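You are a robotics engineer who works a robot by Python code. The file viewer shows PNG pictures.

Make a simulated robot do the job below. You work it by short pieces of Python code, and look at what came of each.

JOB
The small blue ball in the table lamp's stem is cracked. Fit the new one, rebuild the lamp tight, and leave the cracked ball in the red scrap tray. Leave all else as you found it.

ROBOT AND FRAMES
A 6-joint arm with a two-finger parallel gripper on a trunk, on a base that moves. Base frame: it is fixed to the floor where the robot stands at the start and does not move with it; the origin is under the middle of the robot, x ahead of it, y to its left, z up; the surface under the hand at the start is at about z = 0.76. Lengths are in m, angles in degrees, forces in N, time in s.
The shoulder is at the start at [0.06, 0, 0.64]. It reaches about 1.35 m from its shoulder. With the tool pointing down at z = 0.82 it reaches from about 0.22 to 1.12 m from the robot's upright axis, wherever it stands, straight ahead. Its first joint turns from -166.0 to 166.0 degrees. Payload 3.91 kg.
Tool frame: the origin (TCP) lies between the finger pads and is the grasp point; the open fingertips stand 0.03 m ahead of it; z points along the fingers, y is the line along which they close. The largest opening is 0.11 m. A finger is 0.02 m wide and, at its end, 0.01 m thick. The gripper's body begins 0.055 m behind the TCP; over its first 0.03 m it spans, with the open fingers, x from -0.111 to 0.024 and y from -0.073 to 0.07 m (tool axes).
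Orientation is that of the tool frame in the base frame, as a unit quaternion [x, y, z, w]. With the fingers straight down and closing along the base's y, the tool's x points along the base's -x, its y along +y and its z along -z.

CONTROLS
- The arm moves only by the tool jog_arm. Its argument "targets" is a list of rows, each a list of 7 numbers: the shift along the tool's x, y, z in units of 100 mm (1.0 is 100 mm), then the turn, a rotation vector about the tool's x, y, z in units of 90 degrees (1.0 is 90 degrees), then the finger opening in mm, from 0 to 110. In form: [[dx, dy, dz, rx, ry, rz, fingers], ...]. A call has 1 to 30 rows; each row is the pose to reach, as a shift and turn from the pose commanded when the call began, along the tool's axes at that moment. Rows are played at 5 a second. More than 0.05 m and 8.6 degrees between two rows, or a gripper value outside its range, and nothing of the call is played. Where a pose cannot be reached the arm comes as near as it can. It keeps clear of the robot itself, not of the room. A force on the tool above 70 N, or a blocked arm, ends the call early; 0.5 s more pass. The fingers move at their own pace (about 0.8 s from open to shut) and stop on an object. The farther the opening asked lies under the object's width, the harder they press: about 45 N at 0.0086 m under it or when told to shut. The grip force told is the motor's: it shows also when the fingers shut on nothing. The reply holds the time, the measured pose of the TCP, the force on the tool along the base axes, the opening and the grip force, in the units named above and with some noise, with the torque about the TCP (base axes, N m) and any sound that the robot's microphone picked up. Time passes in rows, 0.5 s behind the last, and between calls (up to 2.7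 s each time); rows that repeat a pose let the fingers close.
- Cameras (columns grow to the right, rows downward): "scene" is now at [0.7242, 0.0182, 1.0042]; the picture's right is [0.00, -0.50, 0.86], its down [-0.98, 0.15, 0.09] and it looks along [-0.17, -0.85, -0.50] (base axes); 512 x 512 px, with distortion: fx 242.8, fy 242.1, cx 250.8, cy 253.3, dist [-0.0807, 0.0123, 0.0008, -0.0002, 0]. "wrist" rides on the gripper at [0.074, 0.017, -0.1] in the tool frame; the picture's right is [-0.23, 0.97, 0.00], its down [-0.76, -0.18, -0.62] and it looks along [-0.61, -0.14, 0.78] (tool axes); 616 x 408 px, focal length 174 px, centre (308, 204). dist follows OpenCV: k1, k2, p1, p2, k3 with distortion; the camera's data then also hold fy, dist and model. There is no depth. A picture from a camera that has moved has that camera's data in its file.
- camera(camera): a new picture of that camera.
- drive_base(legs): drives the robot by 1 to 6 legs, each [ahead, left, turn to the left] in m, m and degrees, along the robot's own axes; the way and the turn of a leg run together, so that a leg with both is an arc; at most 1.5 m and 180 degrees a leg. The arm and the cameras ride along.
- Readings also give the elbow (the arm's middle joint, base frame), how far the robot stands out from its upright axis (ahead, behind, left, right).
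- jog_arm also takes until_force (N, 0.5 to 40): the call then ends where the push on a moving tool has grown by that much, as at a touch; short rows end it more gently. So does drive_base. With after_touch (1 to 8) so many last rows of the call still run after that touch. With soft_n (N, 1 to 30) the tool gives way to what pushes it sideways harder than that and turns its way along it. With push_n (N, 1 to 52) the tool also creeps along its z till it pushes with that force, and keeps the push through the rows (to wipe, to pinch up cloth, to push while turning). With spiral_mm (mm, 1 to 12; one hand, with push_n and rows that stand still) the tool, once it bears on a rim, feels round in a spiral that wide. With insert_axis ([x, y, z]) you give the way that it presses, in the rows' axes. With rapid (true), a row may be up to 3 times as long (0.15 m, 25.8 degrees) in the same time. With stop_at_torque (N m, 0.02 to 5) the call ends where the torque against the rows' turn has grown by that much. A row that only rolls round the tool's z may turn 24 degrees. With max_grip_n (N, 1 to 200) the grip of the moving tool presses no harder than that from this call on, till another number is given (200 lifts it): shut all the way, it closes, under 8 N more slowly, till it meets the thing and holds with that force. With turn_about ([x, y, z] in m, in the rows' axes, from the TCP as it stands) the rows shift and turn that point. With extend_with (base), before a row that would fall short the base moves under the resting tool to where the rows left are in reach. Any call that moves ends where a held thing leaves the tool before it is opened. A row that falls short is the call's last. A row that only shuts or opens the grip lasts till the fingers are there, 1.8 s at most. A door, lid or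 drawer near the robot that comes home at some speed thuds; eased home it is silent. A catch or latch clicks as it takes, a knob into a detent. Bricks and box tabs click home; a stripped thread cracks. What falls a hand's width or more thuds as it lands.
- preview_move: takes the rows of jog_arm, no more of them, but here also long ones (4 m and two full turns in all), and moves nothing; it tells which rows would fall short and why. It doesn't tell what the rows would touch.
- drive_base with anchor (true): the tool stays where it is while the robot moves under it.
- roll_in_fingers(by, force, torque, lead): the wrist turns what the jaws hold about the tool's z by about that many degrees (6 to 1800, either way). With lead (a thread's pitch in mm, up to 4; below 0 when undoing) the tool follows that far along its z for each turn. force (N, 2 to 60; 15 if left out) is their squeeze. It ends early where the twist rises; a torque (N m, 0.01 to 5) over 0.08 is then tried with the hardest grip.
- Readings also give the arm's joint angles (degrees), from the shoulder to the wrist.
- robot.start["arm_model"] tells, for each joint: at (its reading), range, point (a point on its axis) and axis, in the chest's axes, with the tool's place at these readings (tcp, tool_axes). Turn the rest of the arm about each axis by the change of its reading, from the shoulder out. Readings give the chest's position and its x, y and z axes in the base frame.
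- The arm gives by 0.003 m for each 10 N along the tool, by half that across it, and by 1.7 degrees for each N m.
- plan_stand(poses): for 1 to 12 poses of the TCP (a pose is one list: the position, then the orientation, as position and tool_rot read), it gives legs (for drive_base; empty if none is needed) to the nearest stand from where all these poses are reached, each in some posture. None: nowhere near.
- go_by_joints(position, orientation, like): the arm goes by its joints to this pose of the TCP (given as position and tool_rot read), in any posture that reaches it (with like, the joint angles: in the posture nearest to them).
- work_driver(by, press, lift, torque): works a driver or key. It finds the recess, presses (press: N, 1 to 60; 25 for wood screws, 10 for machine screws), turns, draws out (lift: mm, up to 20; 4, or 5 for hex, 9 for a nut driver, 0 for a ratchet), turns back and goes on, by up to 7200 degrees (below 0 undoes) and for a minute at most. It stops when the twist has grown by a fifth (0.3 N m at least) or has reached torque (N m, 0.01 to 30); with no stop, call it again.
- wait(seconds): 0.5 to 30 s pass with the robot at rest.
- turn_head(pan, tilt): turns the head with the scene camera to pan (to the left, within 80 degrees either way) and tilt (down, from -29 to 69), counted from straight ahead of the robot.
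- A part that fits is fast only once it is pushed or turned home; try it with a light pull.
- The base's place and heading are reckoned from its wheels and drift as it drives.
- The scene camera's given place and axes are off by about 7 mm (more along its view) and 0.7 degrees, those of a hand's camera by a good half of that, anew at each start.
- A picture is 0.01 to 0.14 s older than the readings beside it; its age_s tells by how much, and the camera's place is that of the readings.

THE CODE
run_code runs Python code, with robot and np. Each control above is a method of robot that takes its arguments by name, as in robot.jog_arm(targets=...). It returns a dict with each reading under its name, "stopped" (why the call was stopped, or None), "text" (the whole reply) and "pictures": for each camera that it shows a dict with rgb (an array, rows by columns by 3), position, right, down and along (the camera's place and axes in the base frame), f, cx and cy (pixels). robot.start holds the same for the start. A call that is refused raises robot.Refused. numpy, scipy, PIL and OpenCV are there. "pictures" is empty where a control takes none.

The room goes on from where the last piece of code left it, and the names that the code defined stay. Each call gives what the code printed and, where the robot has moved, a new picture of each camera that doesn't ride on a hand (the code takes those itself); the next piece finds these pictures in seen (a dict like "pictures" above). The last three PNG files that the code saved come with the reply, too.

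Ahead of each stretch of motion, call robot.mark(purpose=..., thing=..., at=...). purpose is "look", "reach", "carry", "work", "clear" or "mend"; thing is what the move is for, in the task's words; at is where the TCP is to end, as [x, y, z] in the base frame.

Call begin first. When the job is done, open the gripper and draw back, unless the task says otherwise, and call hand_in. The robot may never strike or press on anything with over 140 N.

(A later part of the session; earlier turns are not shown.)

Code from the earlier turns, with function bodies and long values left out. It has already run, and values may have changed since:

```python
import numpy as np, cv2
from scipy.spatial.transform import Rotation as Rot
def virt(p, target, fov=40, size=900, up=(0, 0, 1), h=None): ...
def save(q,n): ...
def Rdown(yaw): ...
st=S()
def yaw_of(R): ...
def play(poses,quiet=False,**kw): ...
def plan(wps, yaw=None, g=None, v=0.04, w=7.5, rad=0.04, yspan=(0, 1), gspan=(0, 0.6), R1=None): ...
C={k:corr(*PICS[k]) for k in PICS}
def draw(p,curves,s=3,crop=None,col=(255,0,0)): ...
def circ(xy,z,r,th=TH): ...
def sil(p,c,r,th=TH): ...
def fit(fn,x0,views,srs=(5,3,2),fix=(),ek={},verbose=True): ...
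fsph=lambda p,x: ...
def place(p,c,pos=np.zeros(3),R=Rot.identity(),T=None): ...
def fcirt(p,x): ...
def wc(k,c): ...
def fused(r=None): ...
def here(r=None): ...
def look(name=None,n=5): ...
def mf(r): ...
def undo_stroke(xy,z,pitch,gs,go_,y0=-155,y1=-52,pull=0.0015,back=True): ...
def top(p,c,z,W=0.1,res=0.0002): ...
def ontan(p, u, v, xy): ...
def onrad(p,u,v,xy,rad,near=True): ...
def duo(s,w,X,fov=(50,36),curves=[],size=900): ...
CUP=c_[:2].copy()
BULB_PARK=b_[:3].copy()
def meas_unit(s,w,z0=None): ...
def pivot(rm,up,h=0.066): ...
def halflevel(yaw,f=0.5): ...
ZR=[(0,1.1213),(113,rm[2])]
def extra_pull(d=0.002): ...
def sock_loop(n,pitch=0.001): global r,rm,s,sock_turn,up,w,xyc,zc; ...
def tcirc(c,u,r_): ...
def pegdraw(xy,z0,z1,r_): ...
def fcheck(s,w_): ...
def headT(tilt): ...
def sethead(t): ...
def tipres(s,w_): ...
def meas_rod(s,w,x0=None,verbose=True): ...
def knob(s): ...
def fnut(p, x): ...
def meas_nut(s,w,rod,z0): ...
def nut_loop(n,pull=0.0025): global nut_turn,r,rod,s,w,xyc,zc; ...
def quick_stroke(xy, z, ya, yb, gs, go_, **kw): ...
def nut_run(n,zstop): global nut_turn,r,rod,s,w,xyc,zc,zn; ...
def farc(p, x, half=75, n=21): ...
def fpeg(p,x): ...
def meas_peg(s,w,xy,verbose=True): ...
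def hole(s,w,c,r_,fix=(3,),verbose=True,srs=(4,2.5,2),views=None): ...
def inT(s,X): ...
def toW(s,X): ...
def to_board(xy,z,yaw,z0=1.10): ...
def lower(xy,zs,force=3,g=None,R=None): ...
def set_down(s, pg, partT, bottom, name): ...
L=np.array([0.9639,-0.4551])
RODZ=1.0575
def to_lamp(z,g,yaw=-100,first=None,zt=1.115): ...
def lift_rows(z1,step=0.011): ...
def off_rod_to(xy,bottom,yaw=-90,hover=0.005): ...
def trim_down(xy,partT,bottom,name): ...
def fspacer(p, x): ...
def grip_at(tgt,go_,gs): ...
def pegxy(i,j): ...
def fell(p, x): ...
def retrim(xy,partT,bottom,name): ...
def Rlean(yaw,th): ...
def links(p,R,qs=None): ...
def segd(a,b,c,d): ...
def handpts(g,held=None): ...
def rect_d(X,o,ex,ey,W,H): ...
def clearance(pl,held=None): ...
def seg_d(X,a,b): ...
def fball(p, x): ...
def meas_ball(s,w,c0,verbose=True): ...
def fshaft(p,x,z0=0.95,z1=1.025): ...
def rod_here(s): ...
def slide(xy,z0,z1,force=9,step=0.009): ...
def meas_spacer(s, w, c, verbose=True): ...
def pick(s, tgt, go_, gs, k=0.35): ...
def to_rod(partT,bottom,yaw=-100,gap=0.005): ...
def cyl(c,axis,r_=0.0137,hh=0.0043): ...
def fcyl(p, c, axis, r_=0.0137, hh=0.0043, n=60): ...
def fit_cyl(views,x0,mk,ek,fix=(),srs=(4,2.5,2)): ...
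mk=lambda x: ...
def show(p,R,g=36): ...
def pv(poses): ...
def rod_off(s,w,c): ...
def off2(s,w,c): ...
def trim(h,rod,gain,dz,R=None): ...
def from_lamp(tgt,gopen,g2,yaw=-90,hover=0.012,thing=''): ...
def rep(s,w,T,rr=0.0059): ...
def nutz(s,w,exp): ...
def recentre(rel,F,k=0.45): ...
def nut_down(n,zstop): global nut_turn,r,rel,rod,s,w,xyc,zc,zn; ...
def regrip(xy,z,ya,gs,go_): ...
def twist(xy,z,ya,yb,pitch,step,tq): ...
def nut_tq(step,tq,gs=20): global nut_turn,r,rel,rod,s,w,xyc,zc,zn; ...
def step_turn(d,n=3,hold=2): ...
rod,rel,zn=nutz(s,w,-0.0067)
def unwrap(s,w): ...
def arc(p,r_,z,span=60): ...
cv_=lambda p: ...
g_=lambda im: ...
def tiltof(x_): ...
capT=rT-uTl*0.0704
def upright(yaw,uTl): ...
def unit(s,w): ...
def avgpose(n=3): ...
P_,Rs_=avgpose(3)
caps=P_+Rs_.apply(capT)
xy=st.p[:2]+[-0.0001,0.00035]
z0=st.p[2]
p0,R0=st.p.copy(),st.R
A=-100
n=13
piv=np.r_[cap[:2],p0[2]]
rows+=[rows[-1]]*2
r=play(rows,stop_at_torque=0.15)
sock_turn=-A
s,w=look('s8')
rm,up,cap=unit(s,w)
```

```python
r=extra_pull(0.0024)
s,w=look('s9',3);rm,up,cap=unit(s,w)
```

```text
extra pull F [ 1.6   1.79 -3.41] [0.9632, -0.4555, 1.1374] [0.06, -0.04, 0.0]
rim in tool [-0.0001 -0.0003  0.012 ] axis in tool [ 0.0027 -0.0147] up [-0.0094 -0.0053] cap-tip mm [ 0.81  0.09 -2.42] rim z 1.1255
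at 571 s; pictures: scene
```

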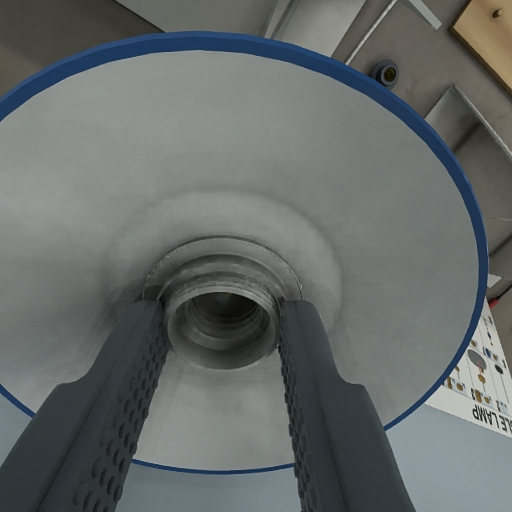

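```python
here();xyc=L+[-0.0002,-0.0002];zc=1.1255+0.0123
print(pv([(np.r_[xyc,zc],Rdown(-176),46),(np.r_[xyc,zc],Rdown(-110),46),(np.r_[xyc,zc],Rdown(-52),46)]))
def sock_meas():
    global s,w,rm,up,rel,xyc,zc
    s,w=look(n=2);rm,up=meas_unit(s,w,np.r_[L,s['tool'][0][2]-0.0123]);rel=s['tool'][0]-np.r_[pivot(rm,up,0.0704)[:2],rm[2]];exp=1.1258-sock_turn/360e3
    print(r['t'],'turn %.0f'%sock_turn,'rim %.4f exp %.4f'%(rm[2],exp),'rel',rel,'up',up[:2],'F',r['force'],r['wrist_torque'][2],r['gripper_width'],r['gripper_force'],r['stopped'])
    ZS.append((sock_turn,rm[2]));return exp
ZS=[(0,1.1258),(100,1.1255)]
def sock_stroke(first=False,yb=-174):
    global r,zc,sock_turn,xyc
    zc-=(-52-yb)/360e3;p0=np.r_[xyc,zc];rows=[(st.p.copy(),st.R,46)]
    y=yaw_of(st.R)
    if first: y+=6;rows.append((p0+[0,0,0.0003],Rdown(y),46));pp=rows[-1][0]
    else: pp=st.p.copy()
    e=-58;n=int(np.ceil((e-y)/23.5));R0=rows[-1][1]
    rows+=[(pp,Rot.from_euler('z',(e-y)*(i+1)/n,degrees=True)*R0,46) for i in range(n)]+[(p0,Rdown(-52),46),(p0,Rdown(-52),31)]
    n=int(np.ceil((-52-yb)/21));rows+=[(p0,Rdown(-52+(yb+52)*(i+1)/n),31) for i in range(n)]
    r=play(rows,quiet=True);sock_turn+=-52-yb
    exp=sock_meas()
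    zc-=0.4*np.clip(rel[2]-0.0123,-0.001,0.001);xyc=xyc-0.3*np.clip(rel[:2]-np.array(r['force'][:2])*0.00015,-0.0012,0.0012)
    return not(r['stopped'] or abs(rm[2]-exp)>0.0009 or abs(r['wrist_torque'][2])>0.12 or abs(r['gripper_width']-0.0368)>0.001)
ok=sock_stroke(True)
for i in range(2):
    if ok: ok=sock_stroke()
```

```text
every row is in reach
575.6 turn 222 rim 1.1248 exp 1.1252 rel [0.     0.0014 0.0135] up [-0.0185  0.0259] F [3.6, 3.5, 1.1] 0.06 0.0368 27.6 None
580.8 turn 344 rim 1.1253 exp 1.1248 rel [0.0002 0.     0.0129] up [0.0214 0.0034] F [1.8, 0.8, 0.0] 0.05 0.0368 26.9 None
585.1 turn 466 rim 1.1246 exp 1.1245 rel [0.0002 0.0011 0.0131] up [0.0024 0.0223] F [3.7, 1.3, 1.4] 0.02 0.0369 28.2 None
at 585 s; pictures: scene
```

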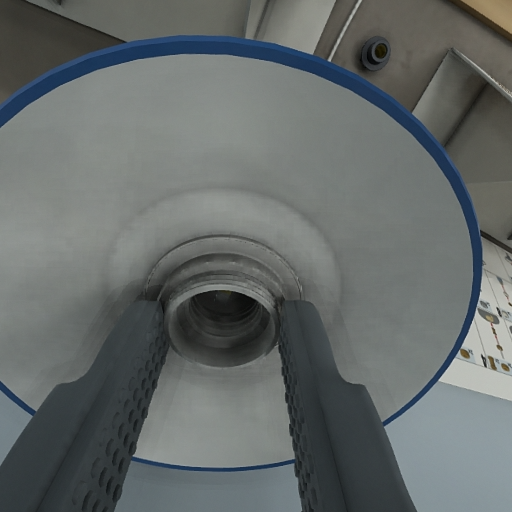

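```python
for i in range(5):
    if ok: ok=sock_stroke()
```

```text
590.2 turn 588 rim 1.1245 exp 1.1242 rel [-0.0006  0.0013  0.0124] up [-0.0166  0.0267] F [-0.9, 5.6, -0.6] 0.01 0.0369 26.8 None
595.2 turn 710 rim 1.1241 exp 1.1238 rel [-0.0002  0.0001  0.0126] up [0.021  0.0047] F [-0.9, 1.6, 0.0] -0.02 0.0367 27.4 None
599.5 turn 832 rim 1.1235 exp 1.1235 rel [0.0002 0.0016 0.0128] up [0.0141 0.0313] F [0.1, 3.3, 1.1] 0.0 0.0368 27.0 None
603.8 turn 954 rim 1.1233 exp 1.1231 rel [-0.0008  0.0008  0.012 ] up [-0.0115  0.0177] F [-2.4, 4.2, -0.6] 0.04 0.0368 27.1 None
609.0 turn 1076 rim 1.1233 exp 1.1228 rel [-0.0006  0.0003  0.0119] up [0.0038 0.0083] F [-0.5, 2.7, -0.1] 0.05 0.0367 28.0 None
at 609 s; pictures: scene
```

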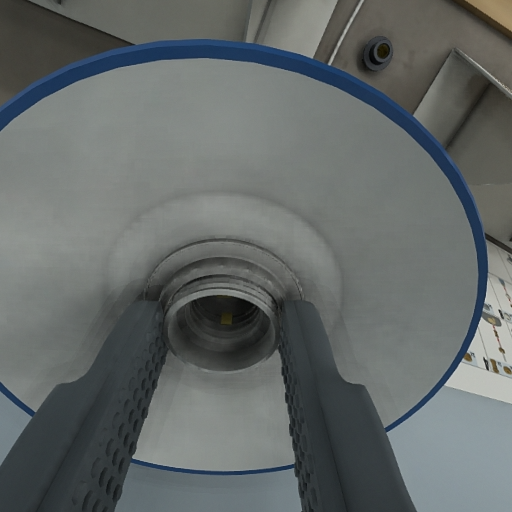

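```python
print((xyc-L)*1e3,zc)
xyc=L+[0.0003,0.0]
for i in range(2):
    if ok:
        keepxy=xyc.copy();ok=sock_stroke()
        e=Rot.from_euler('z',122,degrees=True).apply(np.r_[up[:2]*0.058,0])[:2];xyc=keepxy-0.3*e;print(e*1e3,(xyc-L)*1e3)
```

```text
[ 0.4539 -1.1451] 1.1340821700928354
613.2 turn 1198 rim 1.1224 exp 1.1225 rel [0.0012 0.0009 0.0121] up [0.0201 0.0195] F [2.8, 1.4, -0.1] 0.03 0.0365 26.9 None
[-1.5788  0.3911] [ 0.7736 -0.1173]
617.5 turn 1320 rim 1.1222 exp 1.1221 rel [0.0002 0.0011 0.0125] up [-0.0162  0.0192] F [-0.6, 3.0, -0.2] 0.0 0.0368 27.7 None
[-0.4474 -1.3889] [0.9078 0.2993]
at 618 s; pictures: scene
```

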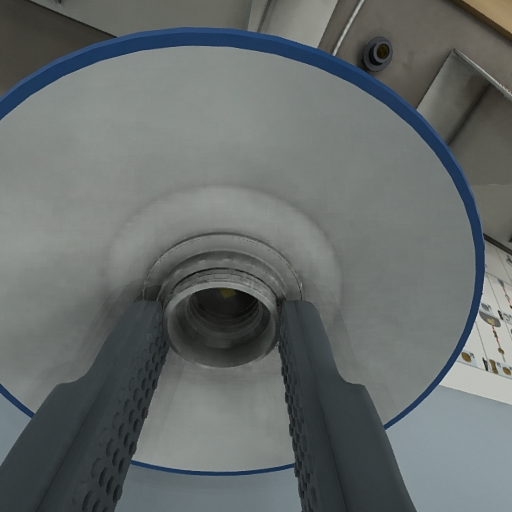

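```python
def swing_open(xy,z,ya,go_):
    p0=np.r_[xy,z];y=yaw_of(st.R);y=y-360 if y>90 else y;rows=[]
    if st.g<go_-1: rows.append((st.p,st.R,go_))
    e=ya-6;n=int(np.ceil(abs(e-y)/23.5))
    rows+=[(st.p,Rot.from_euler('z',(e-y)*(i+1)/n,degrees=True)*st.R,go_) for i in range(n)]+[(p0,Rdown(ya),go_)]
    return play(rows,quiet=True)
def sock_tq(step,tq,gs=30,yb=-174):
    global r,s,w,rm,up,sock_turn,zc,xyc
    zc-=0.0003;swing_open(xyc,zc,-52,46)
    s,w=look(n=2);rm,up=meas_unit(s,w,np.r_[L,s['tool'][0][2]-0.0123]);cap=pivot(rm,up,0.0704);e=s['tool'][0]-np.r_[(cap[:2]+L)/2,rm[2]+0.0122]
    print('free: rim',rm[:3],'up',up[:2],'cap-L',(cap[:2]-L)*1e3,'hand off',e*1e3)
    p1=st.p-0.6*e
    r=play([(p1,st.R,46),(p1,st.R,gs),(p1,st.R,gs)],quiet=True);print('grip',r['gripper_force'],mf(r),r['wrist_torque'])
    r=twist(p1[:2],p1[2],-52,yb,0,step,tq);y=yaw_of(Rot.from_quat(r['tool_rot']));y=y-360 if y>90 else y;sock_turn+=-52-y
    k=xyc.copy();sock_meas();xyc=k-0.3*e[:2];zc-=0.4*e[2]
sock_tq(18,0.14)
```

```text
free: rim [ 0.9631 -0.4536  1.1219] up [-0.0172  0.0211] cap-L [ 0.4158 -0.0156] hand off [-0.2549  0.7243  0.126 ]
grip 31.2 [0.62 0.36 0.79] [0.03, 0.01, 0.01]
t 623.1 p [0.9635, -0.454, 1.1336] yaw -172.7 z [ 0.    -0.004 -1.   ] F [0.1, -0.2, 1.0] T [-0.09, -0.04, -0.14] w 0.0366 31.5 q [-0.2, 21.9, 0.0, 54.8, -0.2, 102.9, 154.5] stop stopped in row 7: the torque grew by the amount asked; the commanded pose is now the measured one ["joints allow a turn about the tool's z of: [0.0, -310.0]", 'stopped in row 7: the torque grew by the amount asked; the commanded pose is now the measured one']
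623.1 turn 1441 rim 1.1217 exp 1.1218 rel [0.0007 0.0005 0.0122] up [0.0238 0.0104] F [0.1, -0.2, 1.0] -0.14 0.0366 31.5 stopped in row 7: the torque grew by the amount asked; the commanded pose is now the measured one
at 623 s; pictures: scene
```

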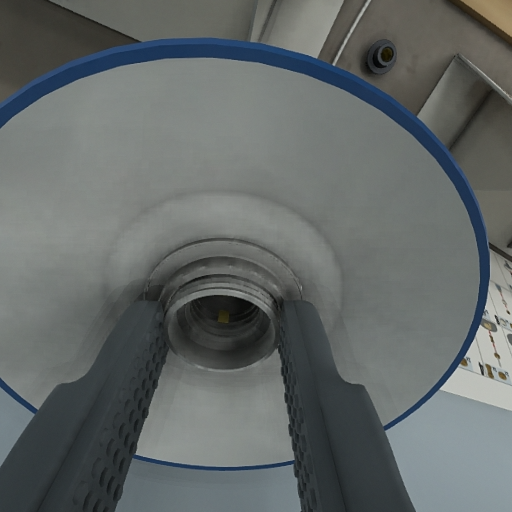

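```python
here();s,w=look(n=3);rm,up=meas_unit(s,w,np.r_[L,1.1215]);cap=pivot(rm,up,0.0704);print(up,cap)
Rc_=Rot.align_vectors([[0,0,1]],[up])[0]
p1=cap+Rc_.apply(st.p-cap);R1=Rc_*st.R
r=play([((st.p+p1)/2,Rot.from_rotvec(Rc_.as_rotvec()/2)*st.R,st.g)]+[(p1,R1,st.g)]*3);print(mf(r))
s,w=look('s10',3);rm,up=meas_unit(s,w,np.r_[L,1.1215]);print(rm[:3],up,(pivot(rm,up,0.0704)[:2]-L)*1e3,s['tool'][1].inv().apply(up))
```

```text
[0.024  0.0105 0.9997] [ 0.9635 -0.455   1.0513]
t 623.9 p [0.963, -0.4553, 1.1344] yaw -172.2 z [ 0.03   0.006 -1.   ] F [1.6, 1.9, 0.8] T [-0.24, -0.06, 0.01] w 0.0366 31.4 q [0.2, 21.1, 0.0, 56.0, 0.8, 101.1, 154.0] stop None ['mean force: [0.88, 2.18, 0.19]', "joints allow a turn about the tool's z of: [10.0, -320.0]"]
[0.88 2.18 0.19]
[ 0.9646 -0.455   1.1223] [0.0099 0.0072 0.9999] [ 0.0513 -0.376 ] [ 0.0398 -0.0061 -0.9992]
at 624 s; pictures: scene
```

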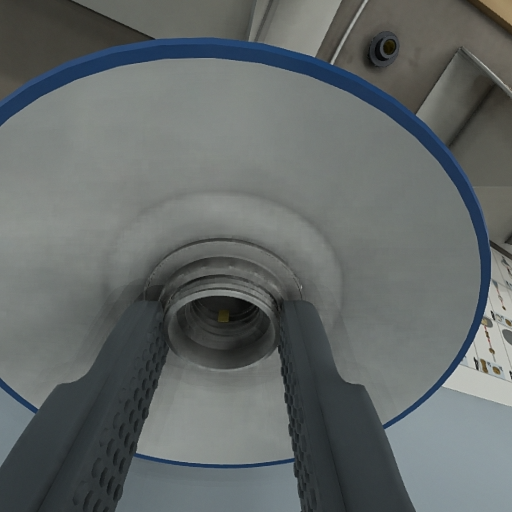

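```python
here();xyc=L+[0.0002,-0.0002];zc=1.134
rows=[(st.p.copy(),st.R,46),(st.p.copy(),st.R,46),(np.r_[xyc,zc],Rdown(-166),46)]
rows+=[(np.r_[xyc,zc],Rdown(y),46) for y in np.linspace(-166,-71,6)[1:]]+[(np.r_[xyc,zc],Rdown(-65),46)]
r=play(rows)
s,w=look('s11',3);rm,up=meas_unit(s,w,np.r_[L,1.1215]);print(rm[:3],up,(pivot(rm,up,0.0704)[:2]-L)*1e3,inT(s,rm[:3]))
```

```text
t 626.5 p [0.9633, -0.4561, 1.1345] yaw -64.8 z [-0.007  0.007 -1.   ] F [0.3, -0.8, 0.1] T [-0.01, 0.01, 0.01] w 0.0457 0.0 q [0.1, 22.2, 0.0, 54.4, 0.3, 103.7, 46.7] stop None ["joints allow a turn about the tool's z of: [110.0, -200.0]"]
[ 0.964  -0.4545  1.1223] [0.0068 0.0091 0.9999] [-0.3645 -0.009 ] [0.0009 0.001  0.0119]
at 627 s; pictures: scene
```

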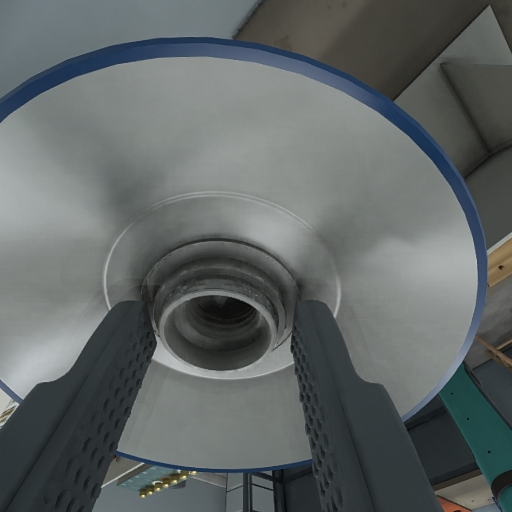

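```python
print([(a,round(b,4),round(b-a/360e3,4)) for a,b in ZR])
e=s['tool'][0]-np.r_[(pivot(rm,up,0.0704)[:2]+rm[:2])/2,rm[2]+0.0121];print(e)
p1=st.p-0.75*e
r=play([(p1,st.R,46),(p1,st.R,46),(p1,st.R,28),(p1,st.R,28),(p1,st.R,28)]);print(mf(r))
s0,w0=look('s12',3);rm,up=meas_unit(s0,w0,np.r_[L,1.1215]);print(rm[:3],up,inT(s0,rm[:3]))
r=step_turn(-9)
s,w=look('s13',3);rm,up=meas_unit(s,w,np.r_[L,1.1215]);print(rm[:3],up,inT(s,rm[:3]))
```

```text
[(0, 1.1213, 1.1213), (113, np.float64(1.122), np.float64(1.1216)), (226, np.float64(1.1216), np.float64(1.1209)), (339, np.float64(1.1218), np.float64(1.1209)), (452, np.float64(1.1225), np.float64(1.1212)), (565, np.float64(1.1229), np.float64(1.1213)), (678, np.float64(1.1229), np.float64(1.1211)), (791, np.float64(1.1232), np.float64(1.121)), (904, np.float64(1.1238), np.float64(1.1212)), (1017, np.float64(1.1245), np.float64(1.1216)), (1130, np.float64(1.1253), np.float64(1.1221)), (1243, np.float64(1.1249), np.float64(1.1215)), (1356, np.float64(1.1254), np.float64(1.1217)), (1469, np.float64(1.1292), np.float64(1.1251))]
[-0.0003 -0.001  -0.0002]
t 627.8 p [0.9618, -0.4551, 1.1336] yaw -64.9 z [-0.007  0.007 -1.   ] F [0.6, 0.4, 1.2] T [0.01, 0.02, 0.03] w 0.0364 40.4 q [0.0, 22.1, 0.0, 54.5, 0.3, 103.7, 46.8] stop None ['mean force: [0.19, 0.28, 1.16]', "joints allow a turn about the tool's z of: [110.0, -200.0]"]
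[0.19 0.28 1.16]
[ 0.9622 -0.4552  1.1216] [-0.0229  0.0037  0.9997] [-0.     -0.0003  0.0121]
628.9 yaw -72.4 T [0.02, 0.0, 0.67] F [1.08 1.57 0.38] 0.0368 41.0 None []
[ 0.9627 -0.4553  1.1215] [-0.0155  0.0064  0.9999] [-0.0002 -0.0003  0.012 ]
at 629 s; pictures: scene
```

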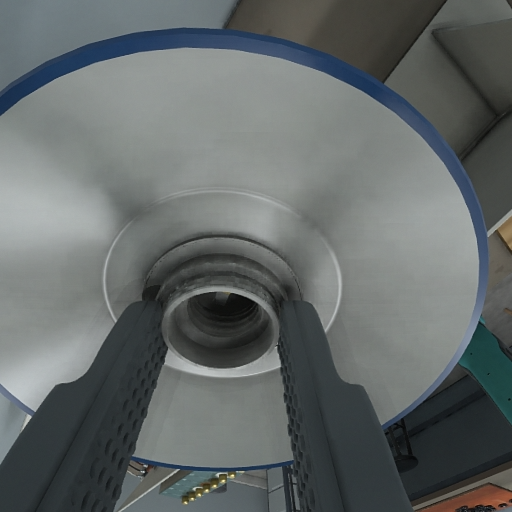

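```python
print(r['text'])
cap=pivot(rm,up,0.0704);Rc_=Rot.align_vectors([[0,0,1]],[up])[0]
p,R=s['tool'];dp=cap+Rc_.apply(p-cap)-p;p1=st.p+dp;R1=Rot.from_euler('z',1.5,degrees=True)*Rc_*st.R;print(dp)
r=play([(p1,R1,st.g)]*3);print(mf(r))
s,w=look('s14',3);rm,up=meas_unit(s,w,np.r_[L,1.1215]);print(rm[:3],up,(pivot(rm,up,0.0704)[:2]-L)*1e3)
```

```text
t: 628.9
position: [0.9622, -0.4548, 1.1335]
tool_rot: [0.591, 0.807, -0.001, -0.004]
force: [0.7, 0.9, 0.6]
mean force: [1.08, 1.57, 0.38]
wrist_torque: [0.02, 0.0, 0.67]
gripper_width: 0.0368
gripper_force: 41.0
joint angles: [0.0, 22.0, 0.0, 54.6, 0.1, 103.4, 54.5]
elbow: [0.46, -0.2938, 1.1699]
joints allow a turn about the tool's z of: [100.0, -210.0]
robot x, y, heading: [0.1533, -0.1924, -18.1]
stands out: [0.945, 0.305, 0.305, 0.305]
chest position: [0.2132, -0.2115, 0.6399]
chest axes: [[0.9503, -0.3114, -0.0047], [0.3114, 0.9503, -0.0002], [0.0045, -0.0013, 1.0]]
head pan, tilt: [0.1, 27.9]
[ 0.0013 -0.0005  0.    ]
t 629.6 p [0.964, -0.4551, 1.1328] yaw -72.6 z [-0.018  0.009 -1.   ] F [0.2, 1.8, 0.4] T [0.03, 0.0, 0.07] w 0.0368 40.9 q [0.0, 22.5, 0.0, 54.0, 0.2, 104.4, 54.4] stop None ['mean force: [-0.37, 2.83, 0.24]', "joints allow a turn about the tool's z of: [100.0, -210.0]"]
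[-0.37  2.83  0.24]
[ 0.9638 -0.4547  1.1214] [-0.004   0.0045  1.    ] [0.1634 0.0929]
at 630 s; pictures: scene
```

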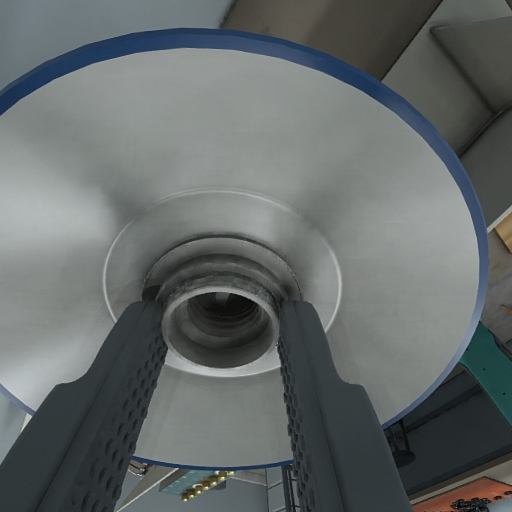

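```python
print(BULB_PARK,CUP,[(k,np.round(C[k+'s']['tool'][0],4),round(yaw_of(C[k+'s']['tool'][1]),1)) for k in('10','11','12') if 'tool' in C[k+'s']])
tB=np.r_[0.454,-0.781,0.8324]
keepg=st.g;pre=[(st.p.copy(),st.R,47),(st.p.copy(),st.R,47)];st.g=47
pl=pre+plan([np.r_[st.p[:2],1.195],np.r_[0.62,-0.62,1.15],np.r_[tB[:2],1.0],tB+[0,0,0.07]],yaw=-60,g=68,v=0.042,rad=[0.03,0.12,0.06],yspan=(0.1,0.7),gspan=(0.2,0.6))+[(tB+[0,0,dz],Rdown(-60),68) for dz in(0.064,0.061,0.060)];st.g=keepg
t=pv(pl);cl=clearance(pl);print(len(pl),t,cl,[np.round(p,3) for p,_,_ in pl[:8]])
```

```text
[ 0.4535 -0.7813  0.8326] [ 0.4535 -0.7818] [('10', array([ 0.4556, -0.7832,  0.871 ]), np.float64(-59.5)), ('11', array([ 0.4534, -0.7812,  0.8317]), np.float64(-59.5)), ('12', array([ 0.4536, -0.7813,  0.8309]), np.float64(-60.0))]
26 every row is in reach {'back': 0.024, 'right': 0.117, 'fair': 0.108, 'mailer': 0.244, 'sheet': 0.185} [array([ 0.966, -0.455,  1.134]), array([ 0.966, -0.455,  1.134]), array([ 0.966, -0.455,  1.148]), array([ 0.964, -0.456,  1.176]), array([ 0.934, -0.47 ,  1.191]), array([ 0.897, -0.488,  1.186]), array([ 0.859, -0.506,  1.181]), array([ 0.822, -0.524,  1.176])]
at 630 s; pictures: scene
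```

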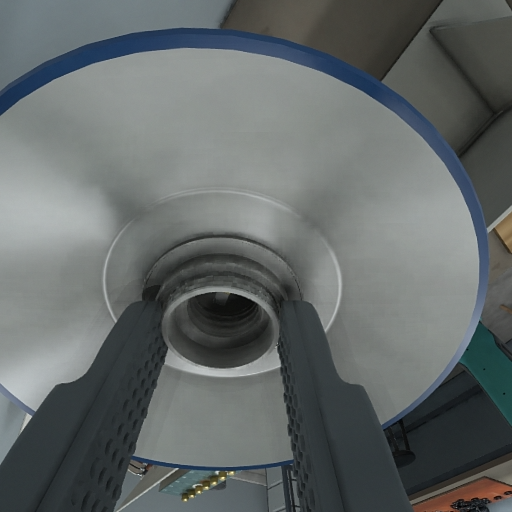

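```python
tB=BULB_PARK.copy()
robot.mark(purpose='clear',thing='lamp socket',at=[float(L[0]),float(L[1]),1.18])
r=play(pre,quiet=True)
s,w=look('s15',3);rm,up=meas_unit(s,w,np.r_[L,1.1215]);print('free',rm[:3],up,(pivot(rm,up,0.0704)[:2]-L)*1e3)
pl=plan([np.r_[st.p[:2],1.195],np.r_[0.62,-0.62,1.15],np.r_[tB[:2],1.0],tB+[0,0,0.056]],yaw=-60,g=68,v=0.042,rad=[0.03,0.12,0.06],yspan=(0.1,0.7),gspan=(0.2,0.6))+[(tB+[0,0,dz],Rdown(-60),68) for dz in(0.050,0.047,0.046)]
assert pv(pl).startswith('every')
robot.mark(purpose='reach',thing='bulb',at=[float(v) for v in tB])
r=play(pl)
s,w=look('b1');print(s['tool'][0]-st.p)
xb=fit(fsph,[*tB,0.0275],[s,w],srs=(6,3,2))
save(duo(s,w,xb[:3],(64,40),[sil(s,xb[:3],xb[3]),sil(w,xb[:3],xb[3])]),'a.png')
```

```text
free [ 0.964  -0.455   1.1221] [-0.0012  0.0053  1.    ] [ 0.1698 -0.254 ]
t 636.3 p [0.452, -0.7819, 0.8777] yaw -59.7 z [ 0.001  0.009 -1.   ] F [0.4, -0.5, 0.5] T [-0.03, 0.04, 0.02] w 0.0678 0.0 q [49.1, 4.2, 0.0, 105.8, 0.2, 70.3, -7.6] stop None ["joints allow a turn about the tool's z of: [180.0, -160.0]"]
[-0.0016  0.0001 -0.0014]
[ 0.455  -0.7806  0.8328  0.0275] n [73, 73] med px 0.18
at 636 s; pictures: scene, a.png
```

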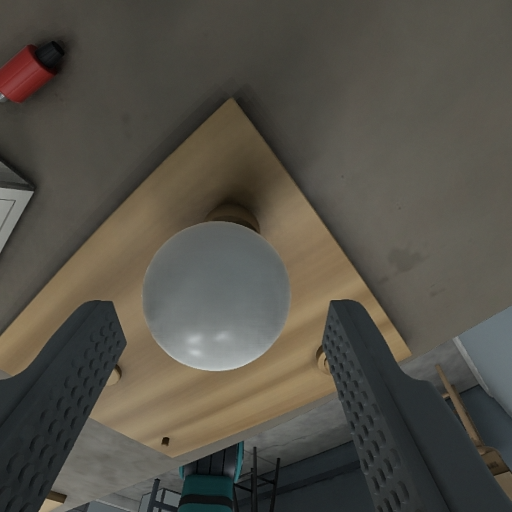

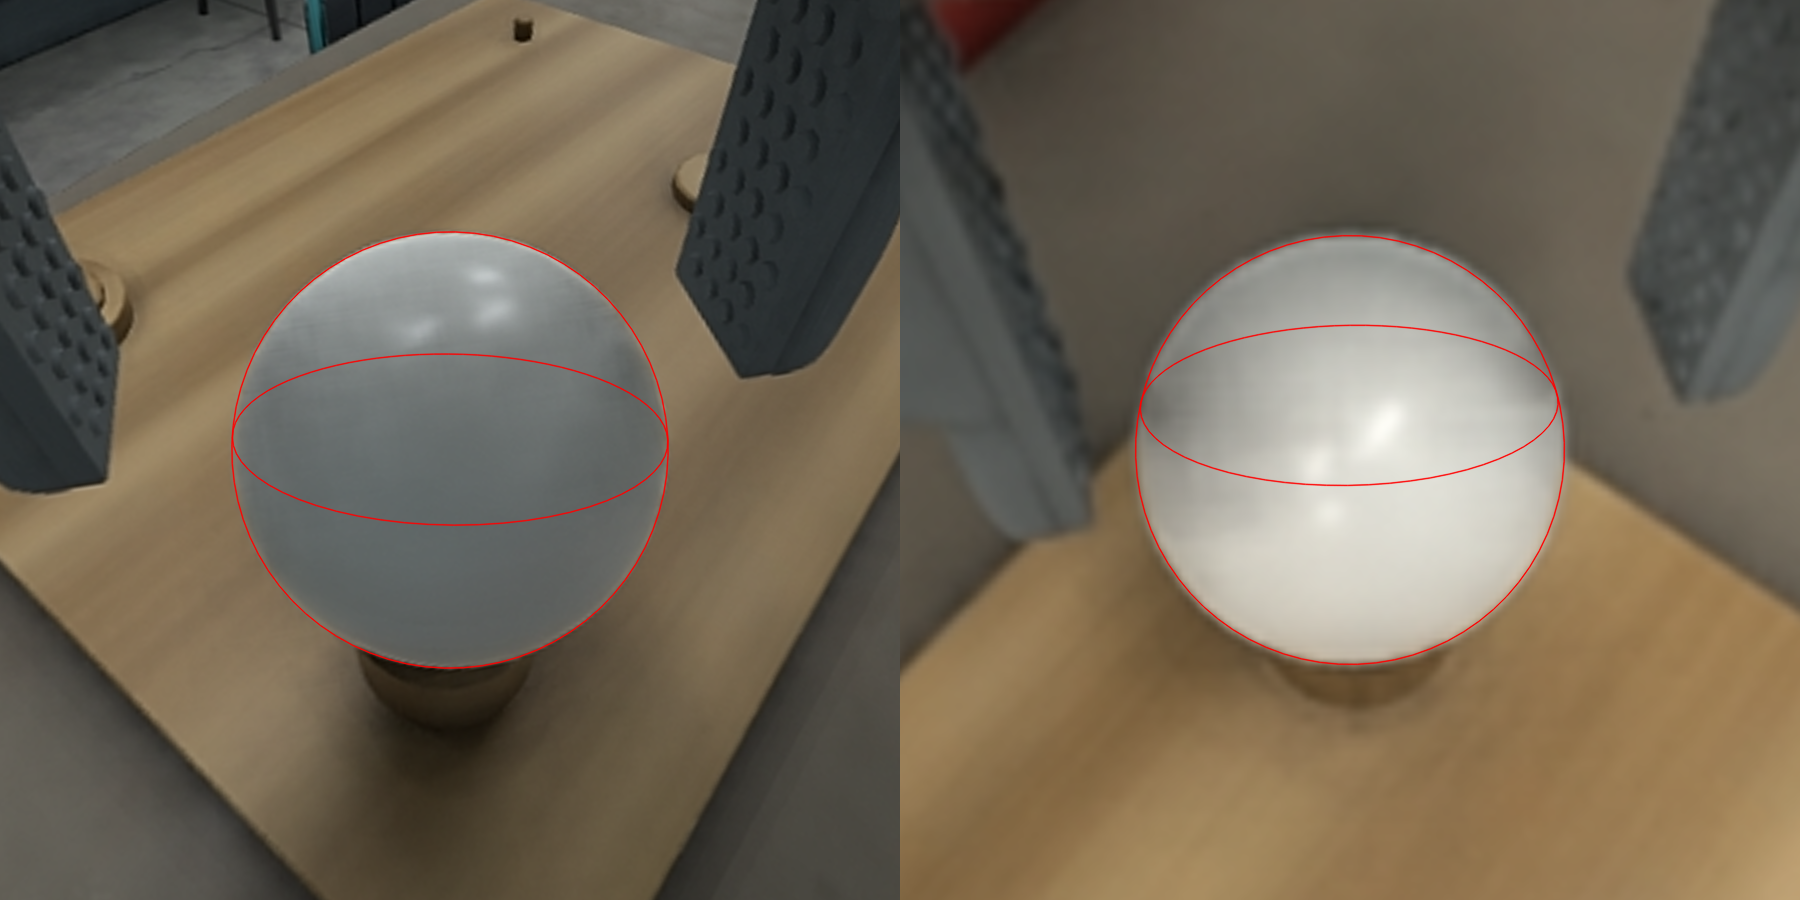

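```python
tg=np.r_[0.4543,-0.7811,0.8328];p,R=s['tool'];st.p=p+(st.p-p)*0.4;p0=st.p.copy()
r=play([(np.r_[p0[:2]+(tg[:2]-p0[:2])*min(1,u*2),p0[2]+(tg[2]-p0[2])*u],st.R,68-3*u) for u in(0.15,0.45,0.75,0.93,1,1)])
s,w=look('b2');print(s['tool'][0]-st.p)
xb=fit(fsph,[*xb[:3],0.0275],[s,w],srs=(4,3,2),fix=(3,));print(inT(s,xb[:3]))
cv_=[circ(CUP,0.7725,0.017),circ(CUP,0.7945,0.017),circ(xb[:2],xb[2]-0.034,0.0135)]
save(np.hstack([draw(virt(s,np.r_[CUP,0.8],50,900),cv_,1),virt(C['11s'],np.r_[CUP,0.8],50,900)['rgb']]),'a.png')
save(np.hstack([virt(C['10s'],C['10s']['tool'][0]-[0,0,0.035],55,900)['rgb'],virt(C['9s'],C['9s']['tool'][0]-[0,0,0.045],55,900)['rgb']]),'b.png')
```

```text
t 637.7 p [0.4538, -0.7817, 0.8329] yaw -59.7 z [ 0.001  0.009 -1.   ] F [-0.6, -0.6, 0.4] T [-0.01, -0.02, 0.01] w 0.0656 0.1 q [48.8, 5.5, 0.0, 109.1, 0.2, 65.8, -7.4] stop None ["joints allow a turn about the tool's z of: [180.0, -160.0]"]
[-0.0002  0.0001 -0.0002]
[ 0.4546 -0.7815  0.8325  0.0275] n [52, 73] med px 0.31
[-0.0007  0.0001  0.0001]
at 638 s; pictures: scene, a.png, b.png
```

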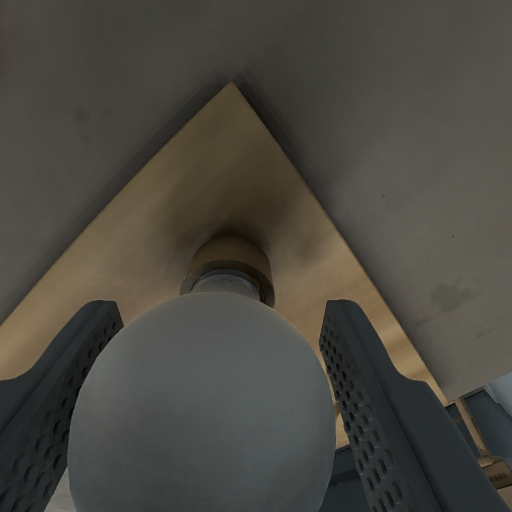

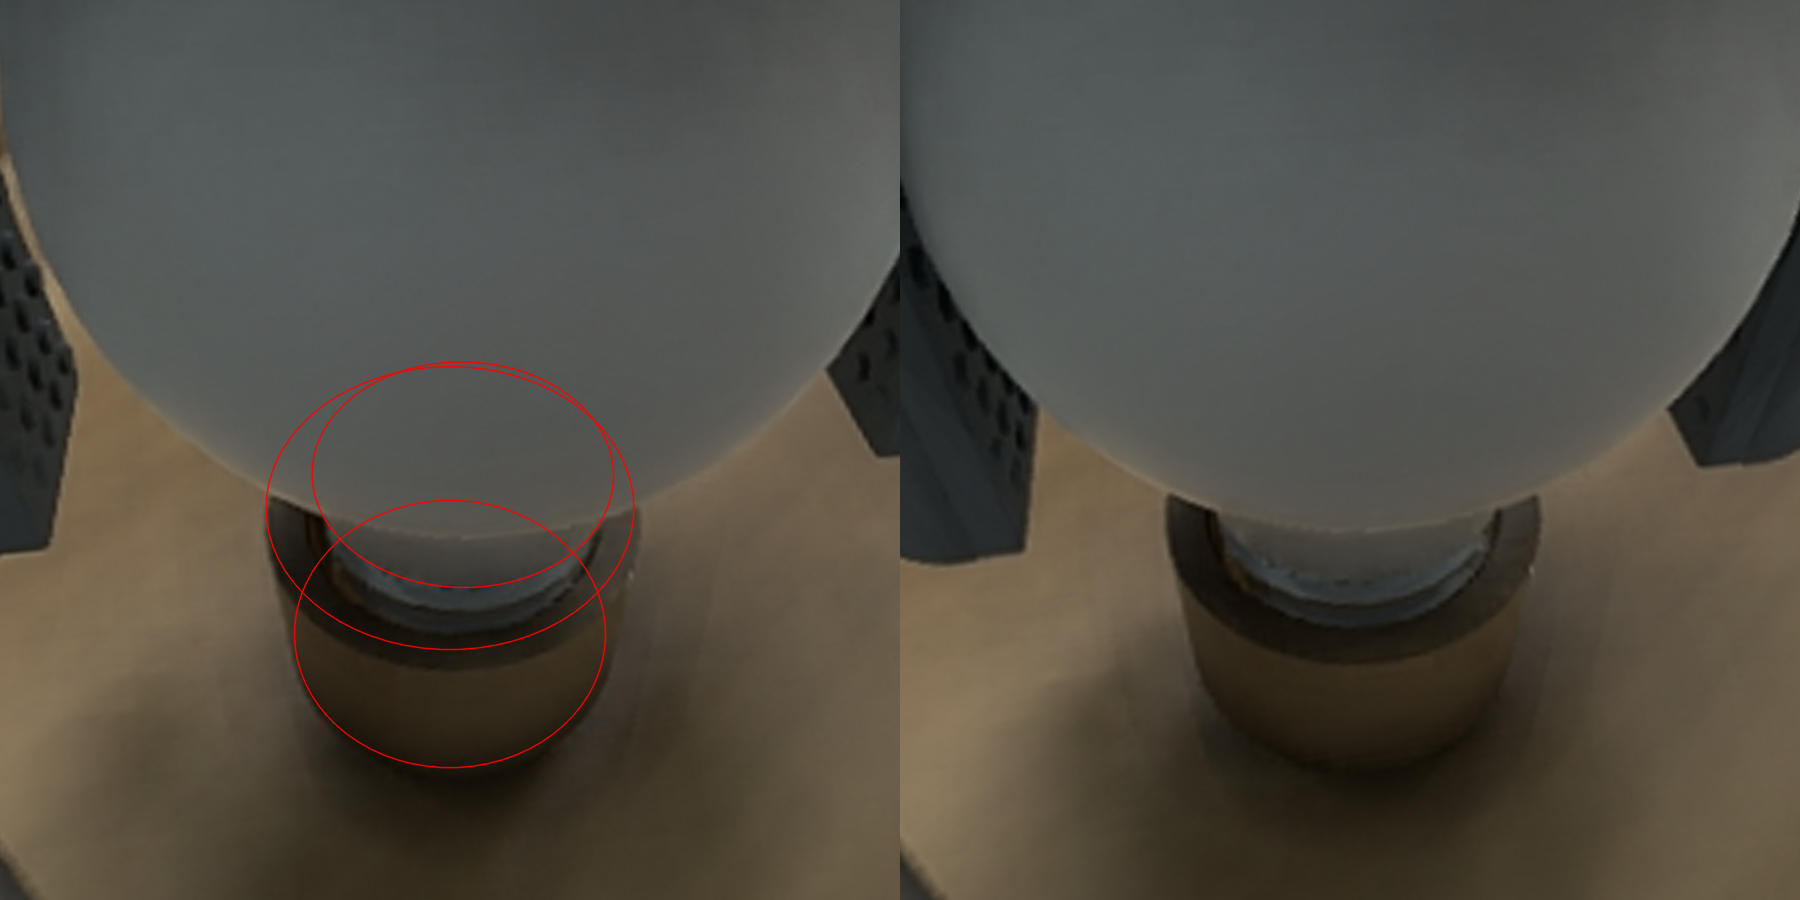

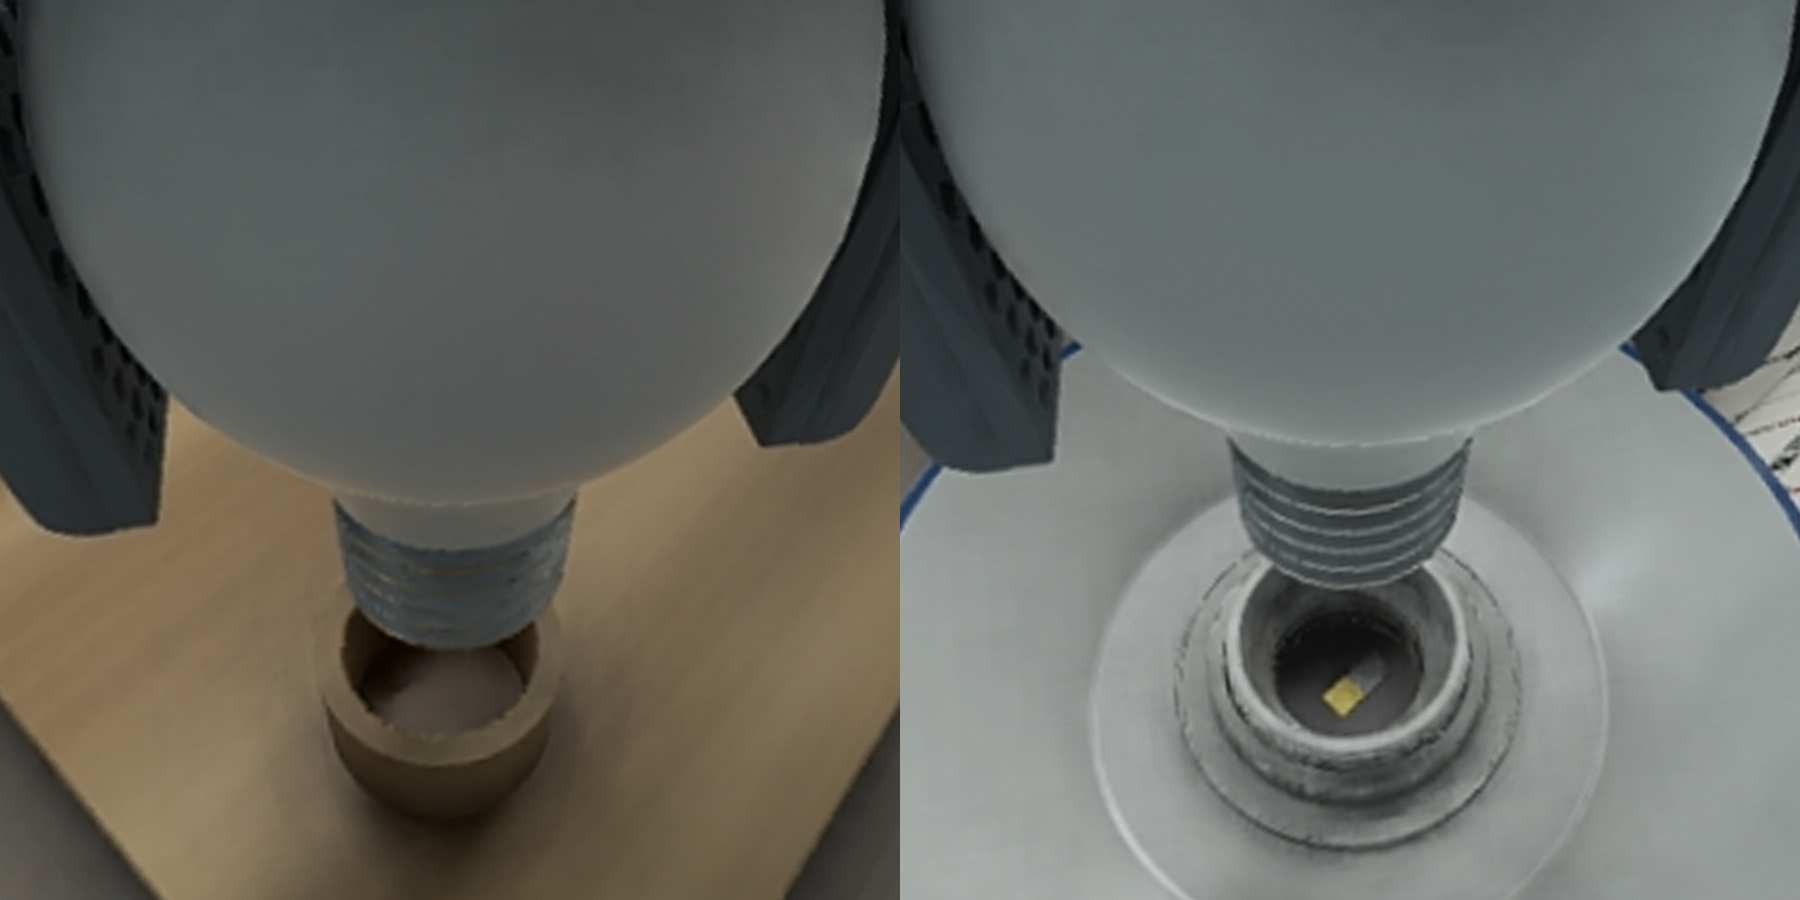

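```python
p1=st.p+[0.0002,-0.0005,0]
r=play([(p1,st.R,65),(p1,st.R,50),(p1,st.R,50),(p1,st.R,50)]);print(mf(r))
s,w=look('b3');xb=fit(fsph,[*xb[:3],0.0275],[s,w],srs=(3,2),fix=(3,));bT=inT(s,xb[:3]);print(bT)
def capfit(s,bT,verbose=True):
    # near-side line where the glass meets the metal cap, in tool axes
    p=place(s,'s');a=np.pi+np.radians(np.linspace(-62,62,41))
    return fit(lambda p,y:circ(y[:2],y[2],y[3],a),[bT[0],bT[1],bT[2]+0.0340,0.0132],[p],srs=(5,3,2),fix=(2,3),ek=dict(ch=np.array([1,0.3,-0.3]),sign=-1,thr=0.6),verbose=verbose)
for k in('9','10','11','b3'):
    s_,w_=C[k+'s'],C[k+'w'];x_=fit(fsph,[*s_['tool'][0],0.0275],[s_,w_],srs=(4,3,2),fix=(3,),verbose=False);b_=inT(s_,x_[:3]);c_=capfit(s_,b_,False);print(k,b_,c_[:2]-b_[:2],s_['tool'][1].inv().apply([0,0,-1]))
p=place(s,'s');save(draw(p,[circ(c_[:2],c_[2],c_[3])],5,(150,220,310,340)),'a.png')
```

```text
t 638.8 p [0.4554, -0.782, 0.8336] yaw -59.7 z [-0.003  0.011 -1.   ] F [-0.4, 0.4, -0.3] T [-0.02, 0.01, -0.02] w 0.0531 13.0 q [48.8, 5.7, 0.0, 108.9, 0.1, 66.0, -7.3] stop None ['mean force: [-0.25, 0.21, -0.04]', "joints allow a turn about the tool's z of: [180.0, -160.0]"]
[-0.25  0.21 -0.04]
[ 0.4549 -0.7815  0.8337  0.0275] n [51, 73] med px 0.22
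[ 0.0003 -0.     -0.0005]
9 [-0.      0.     -0.0007] [-0.0012 -0.0001] [0.0005 0.0033 1.    ]
10 [-0.0001  0.0001 -0.0008] [-0.0012 -0.0001] [ 0.0007 -0.0078  1.    ]
11 [-0.0001  0.     -0.0009] [-0.001  -0.0003] [ 0.     -0.0075  1.    ]
b3 [ 0.0003 -0.     -0.0006] [-0.0008 -0.    ] [-0.0112 -0.0034  0.9999]
at 639 s; pictures: scene, a.png
```

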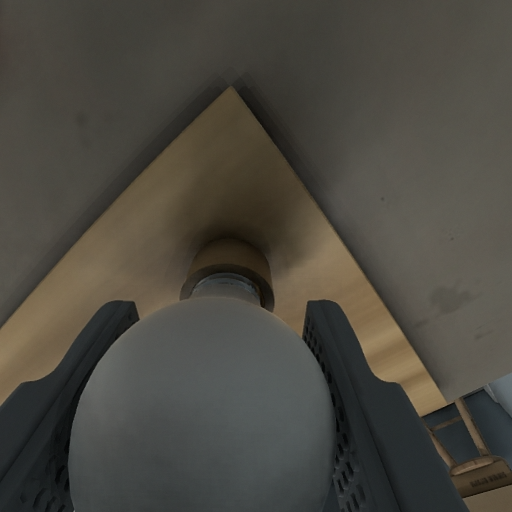

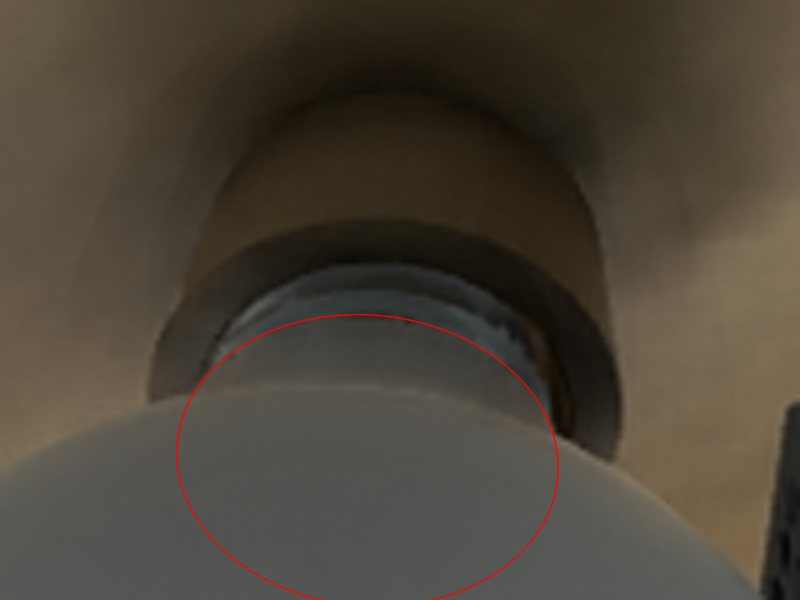

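```python
axB=np.array([0.012,0.003,1.0]);axB/=np.linalg.norm(axB);tipT=bT+axB*0.058
R1=upright(-60,-axB);tH=np.r_[L,1.1175]-R1.apply(tipT)
held=[list(tipT+[0.013*np.cos(a),0.013*np.sin(a),0.002]) for a in np.radians(np.arange(0,360,45))]
st.g=49.7
pre=[(st.p+[0,0,dz],st.R,st.g) for dz in(0.003,0.011,0.026)];keep=st.p.copy();st.p=pre[-1][0].copy()
pl=pre+plan([np.r_[st.p[:2],1.02],np.r_[0.62,-0.62,1.19],np.r_[tH[:2],1.205],tH+[0,0,0.005]],R1=R1,v=0.04,rad=[0.07,0.12,0.022],yspan=(0.05,0.9));st.p=keep
pl+=[(tH+[0,0,dz],R1,st.g) for dz in(0.002,0.0007,0)]
t=pv(pl);cl=clearance(pl,held);print(len(pl),t,cl,[np.round(p,3) for p,_,_ in pl[-9:]])
assert t.startswith('every') and len(pl)<=30 and min(cl.values())>0.01
robot.mark(purpose='carry',thing='bulb into the lamp socket',at=[float(L[0]),float(L[1]),1.157])
r=play(pl)
s,w=look('b4');print(s['tool'][0]-st.p)
def bulb(s,w):
    x_=fit(fsph,[*toW(s,bT),0.0275],[s,w],srs=(4,3,2),fix=(3,),verbose=False);b_=inT(s,x_[:3]);c_=capfit(s,b_,False)
    ax=np.r_[(c_[:2]-b_[:2]-[-0.0012,-0.0001])/0.034,1];tip=toW(s,b_+ax*0.055)
    rm,up=meas_unit(s,w,np.r_[L,1.1215]);sk=pivot(rm,up,0.02)
    print('centre in tool',b_,'axis in tool',ax[:2],'bulb up',-s['tool'][1].apply(ax)[:2],'| rim',rm[:3],'up',up[:2],'| tip-socket mm',np.round((tip-sk)[:2]*1e3,2),'centre-rim %.5f'%(x_[2]-rm[2]))
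    return x_,tip,rm,up,sk
xb,tip,rm,up,sk=bulb(s,w)
save(duo(s,w,np.r_[L,1.115],(55,40),[circ(sk[:2],rm[2]-0.0116,0.0166),circ(tip[:2],tip[2],0.011)]),'a.png')
```

```text
29 every row is in reach {'back': 0.016, 'right': 0.117, 'fair': 0.096, 'mailer': 0.249, 'sheet': 0.204} [array([ 0.837, -0.516,  1.199]), array([ 0.872, -0.499,  1.201]), array([ 0.908, -0.482,  1.203]), array([ 0.943, -0.465,  1.204]), array([ 0.963, -0.456,  1.193]), array([ 0.964, -0.455,  1.18 ]), array([ 0.964, -0.455,  1.177]), array([ 0.964, -0.455,  1.176]), array([ 0.964, -0.455,  1.175])]
t 645.6 p [0.9631, -0.4569, 1.1748] yaw -59.7 z [ 0.001 -0.01  -1.   ] F [-0.3, -0.5, -0.5] T [0.0, 0.0, 0.0] w 0.0531 13.3 q [-0.1, 23.9, 0.0, 47.1, -0.4, 108.6, 41.5] stop None ["joints allow a turn about the tool's z of: [100.0, -190.0]"]
[-0.0013 -0.0013 -0.0002]
centre in tool [ 0.0002 -0.     -0.0005] axis in tool [ 0.0151 -0.0024] bulb up [ 0.0086 -0.0031] | rim [ 0.9636 -0.4549  1.1214] up [-0.0034  0.0088] | tip-socket mm [-1.47 -1.31] centre-rim 0.05389
at 646 s; pictures: scene, a.png
```

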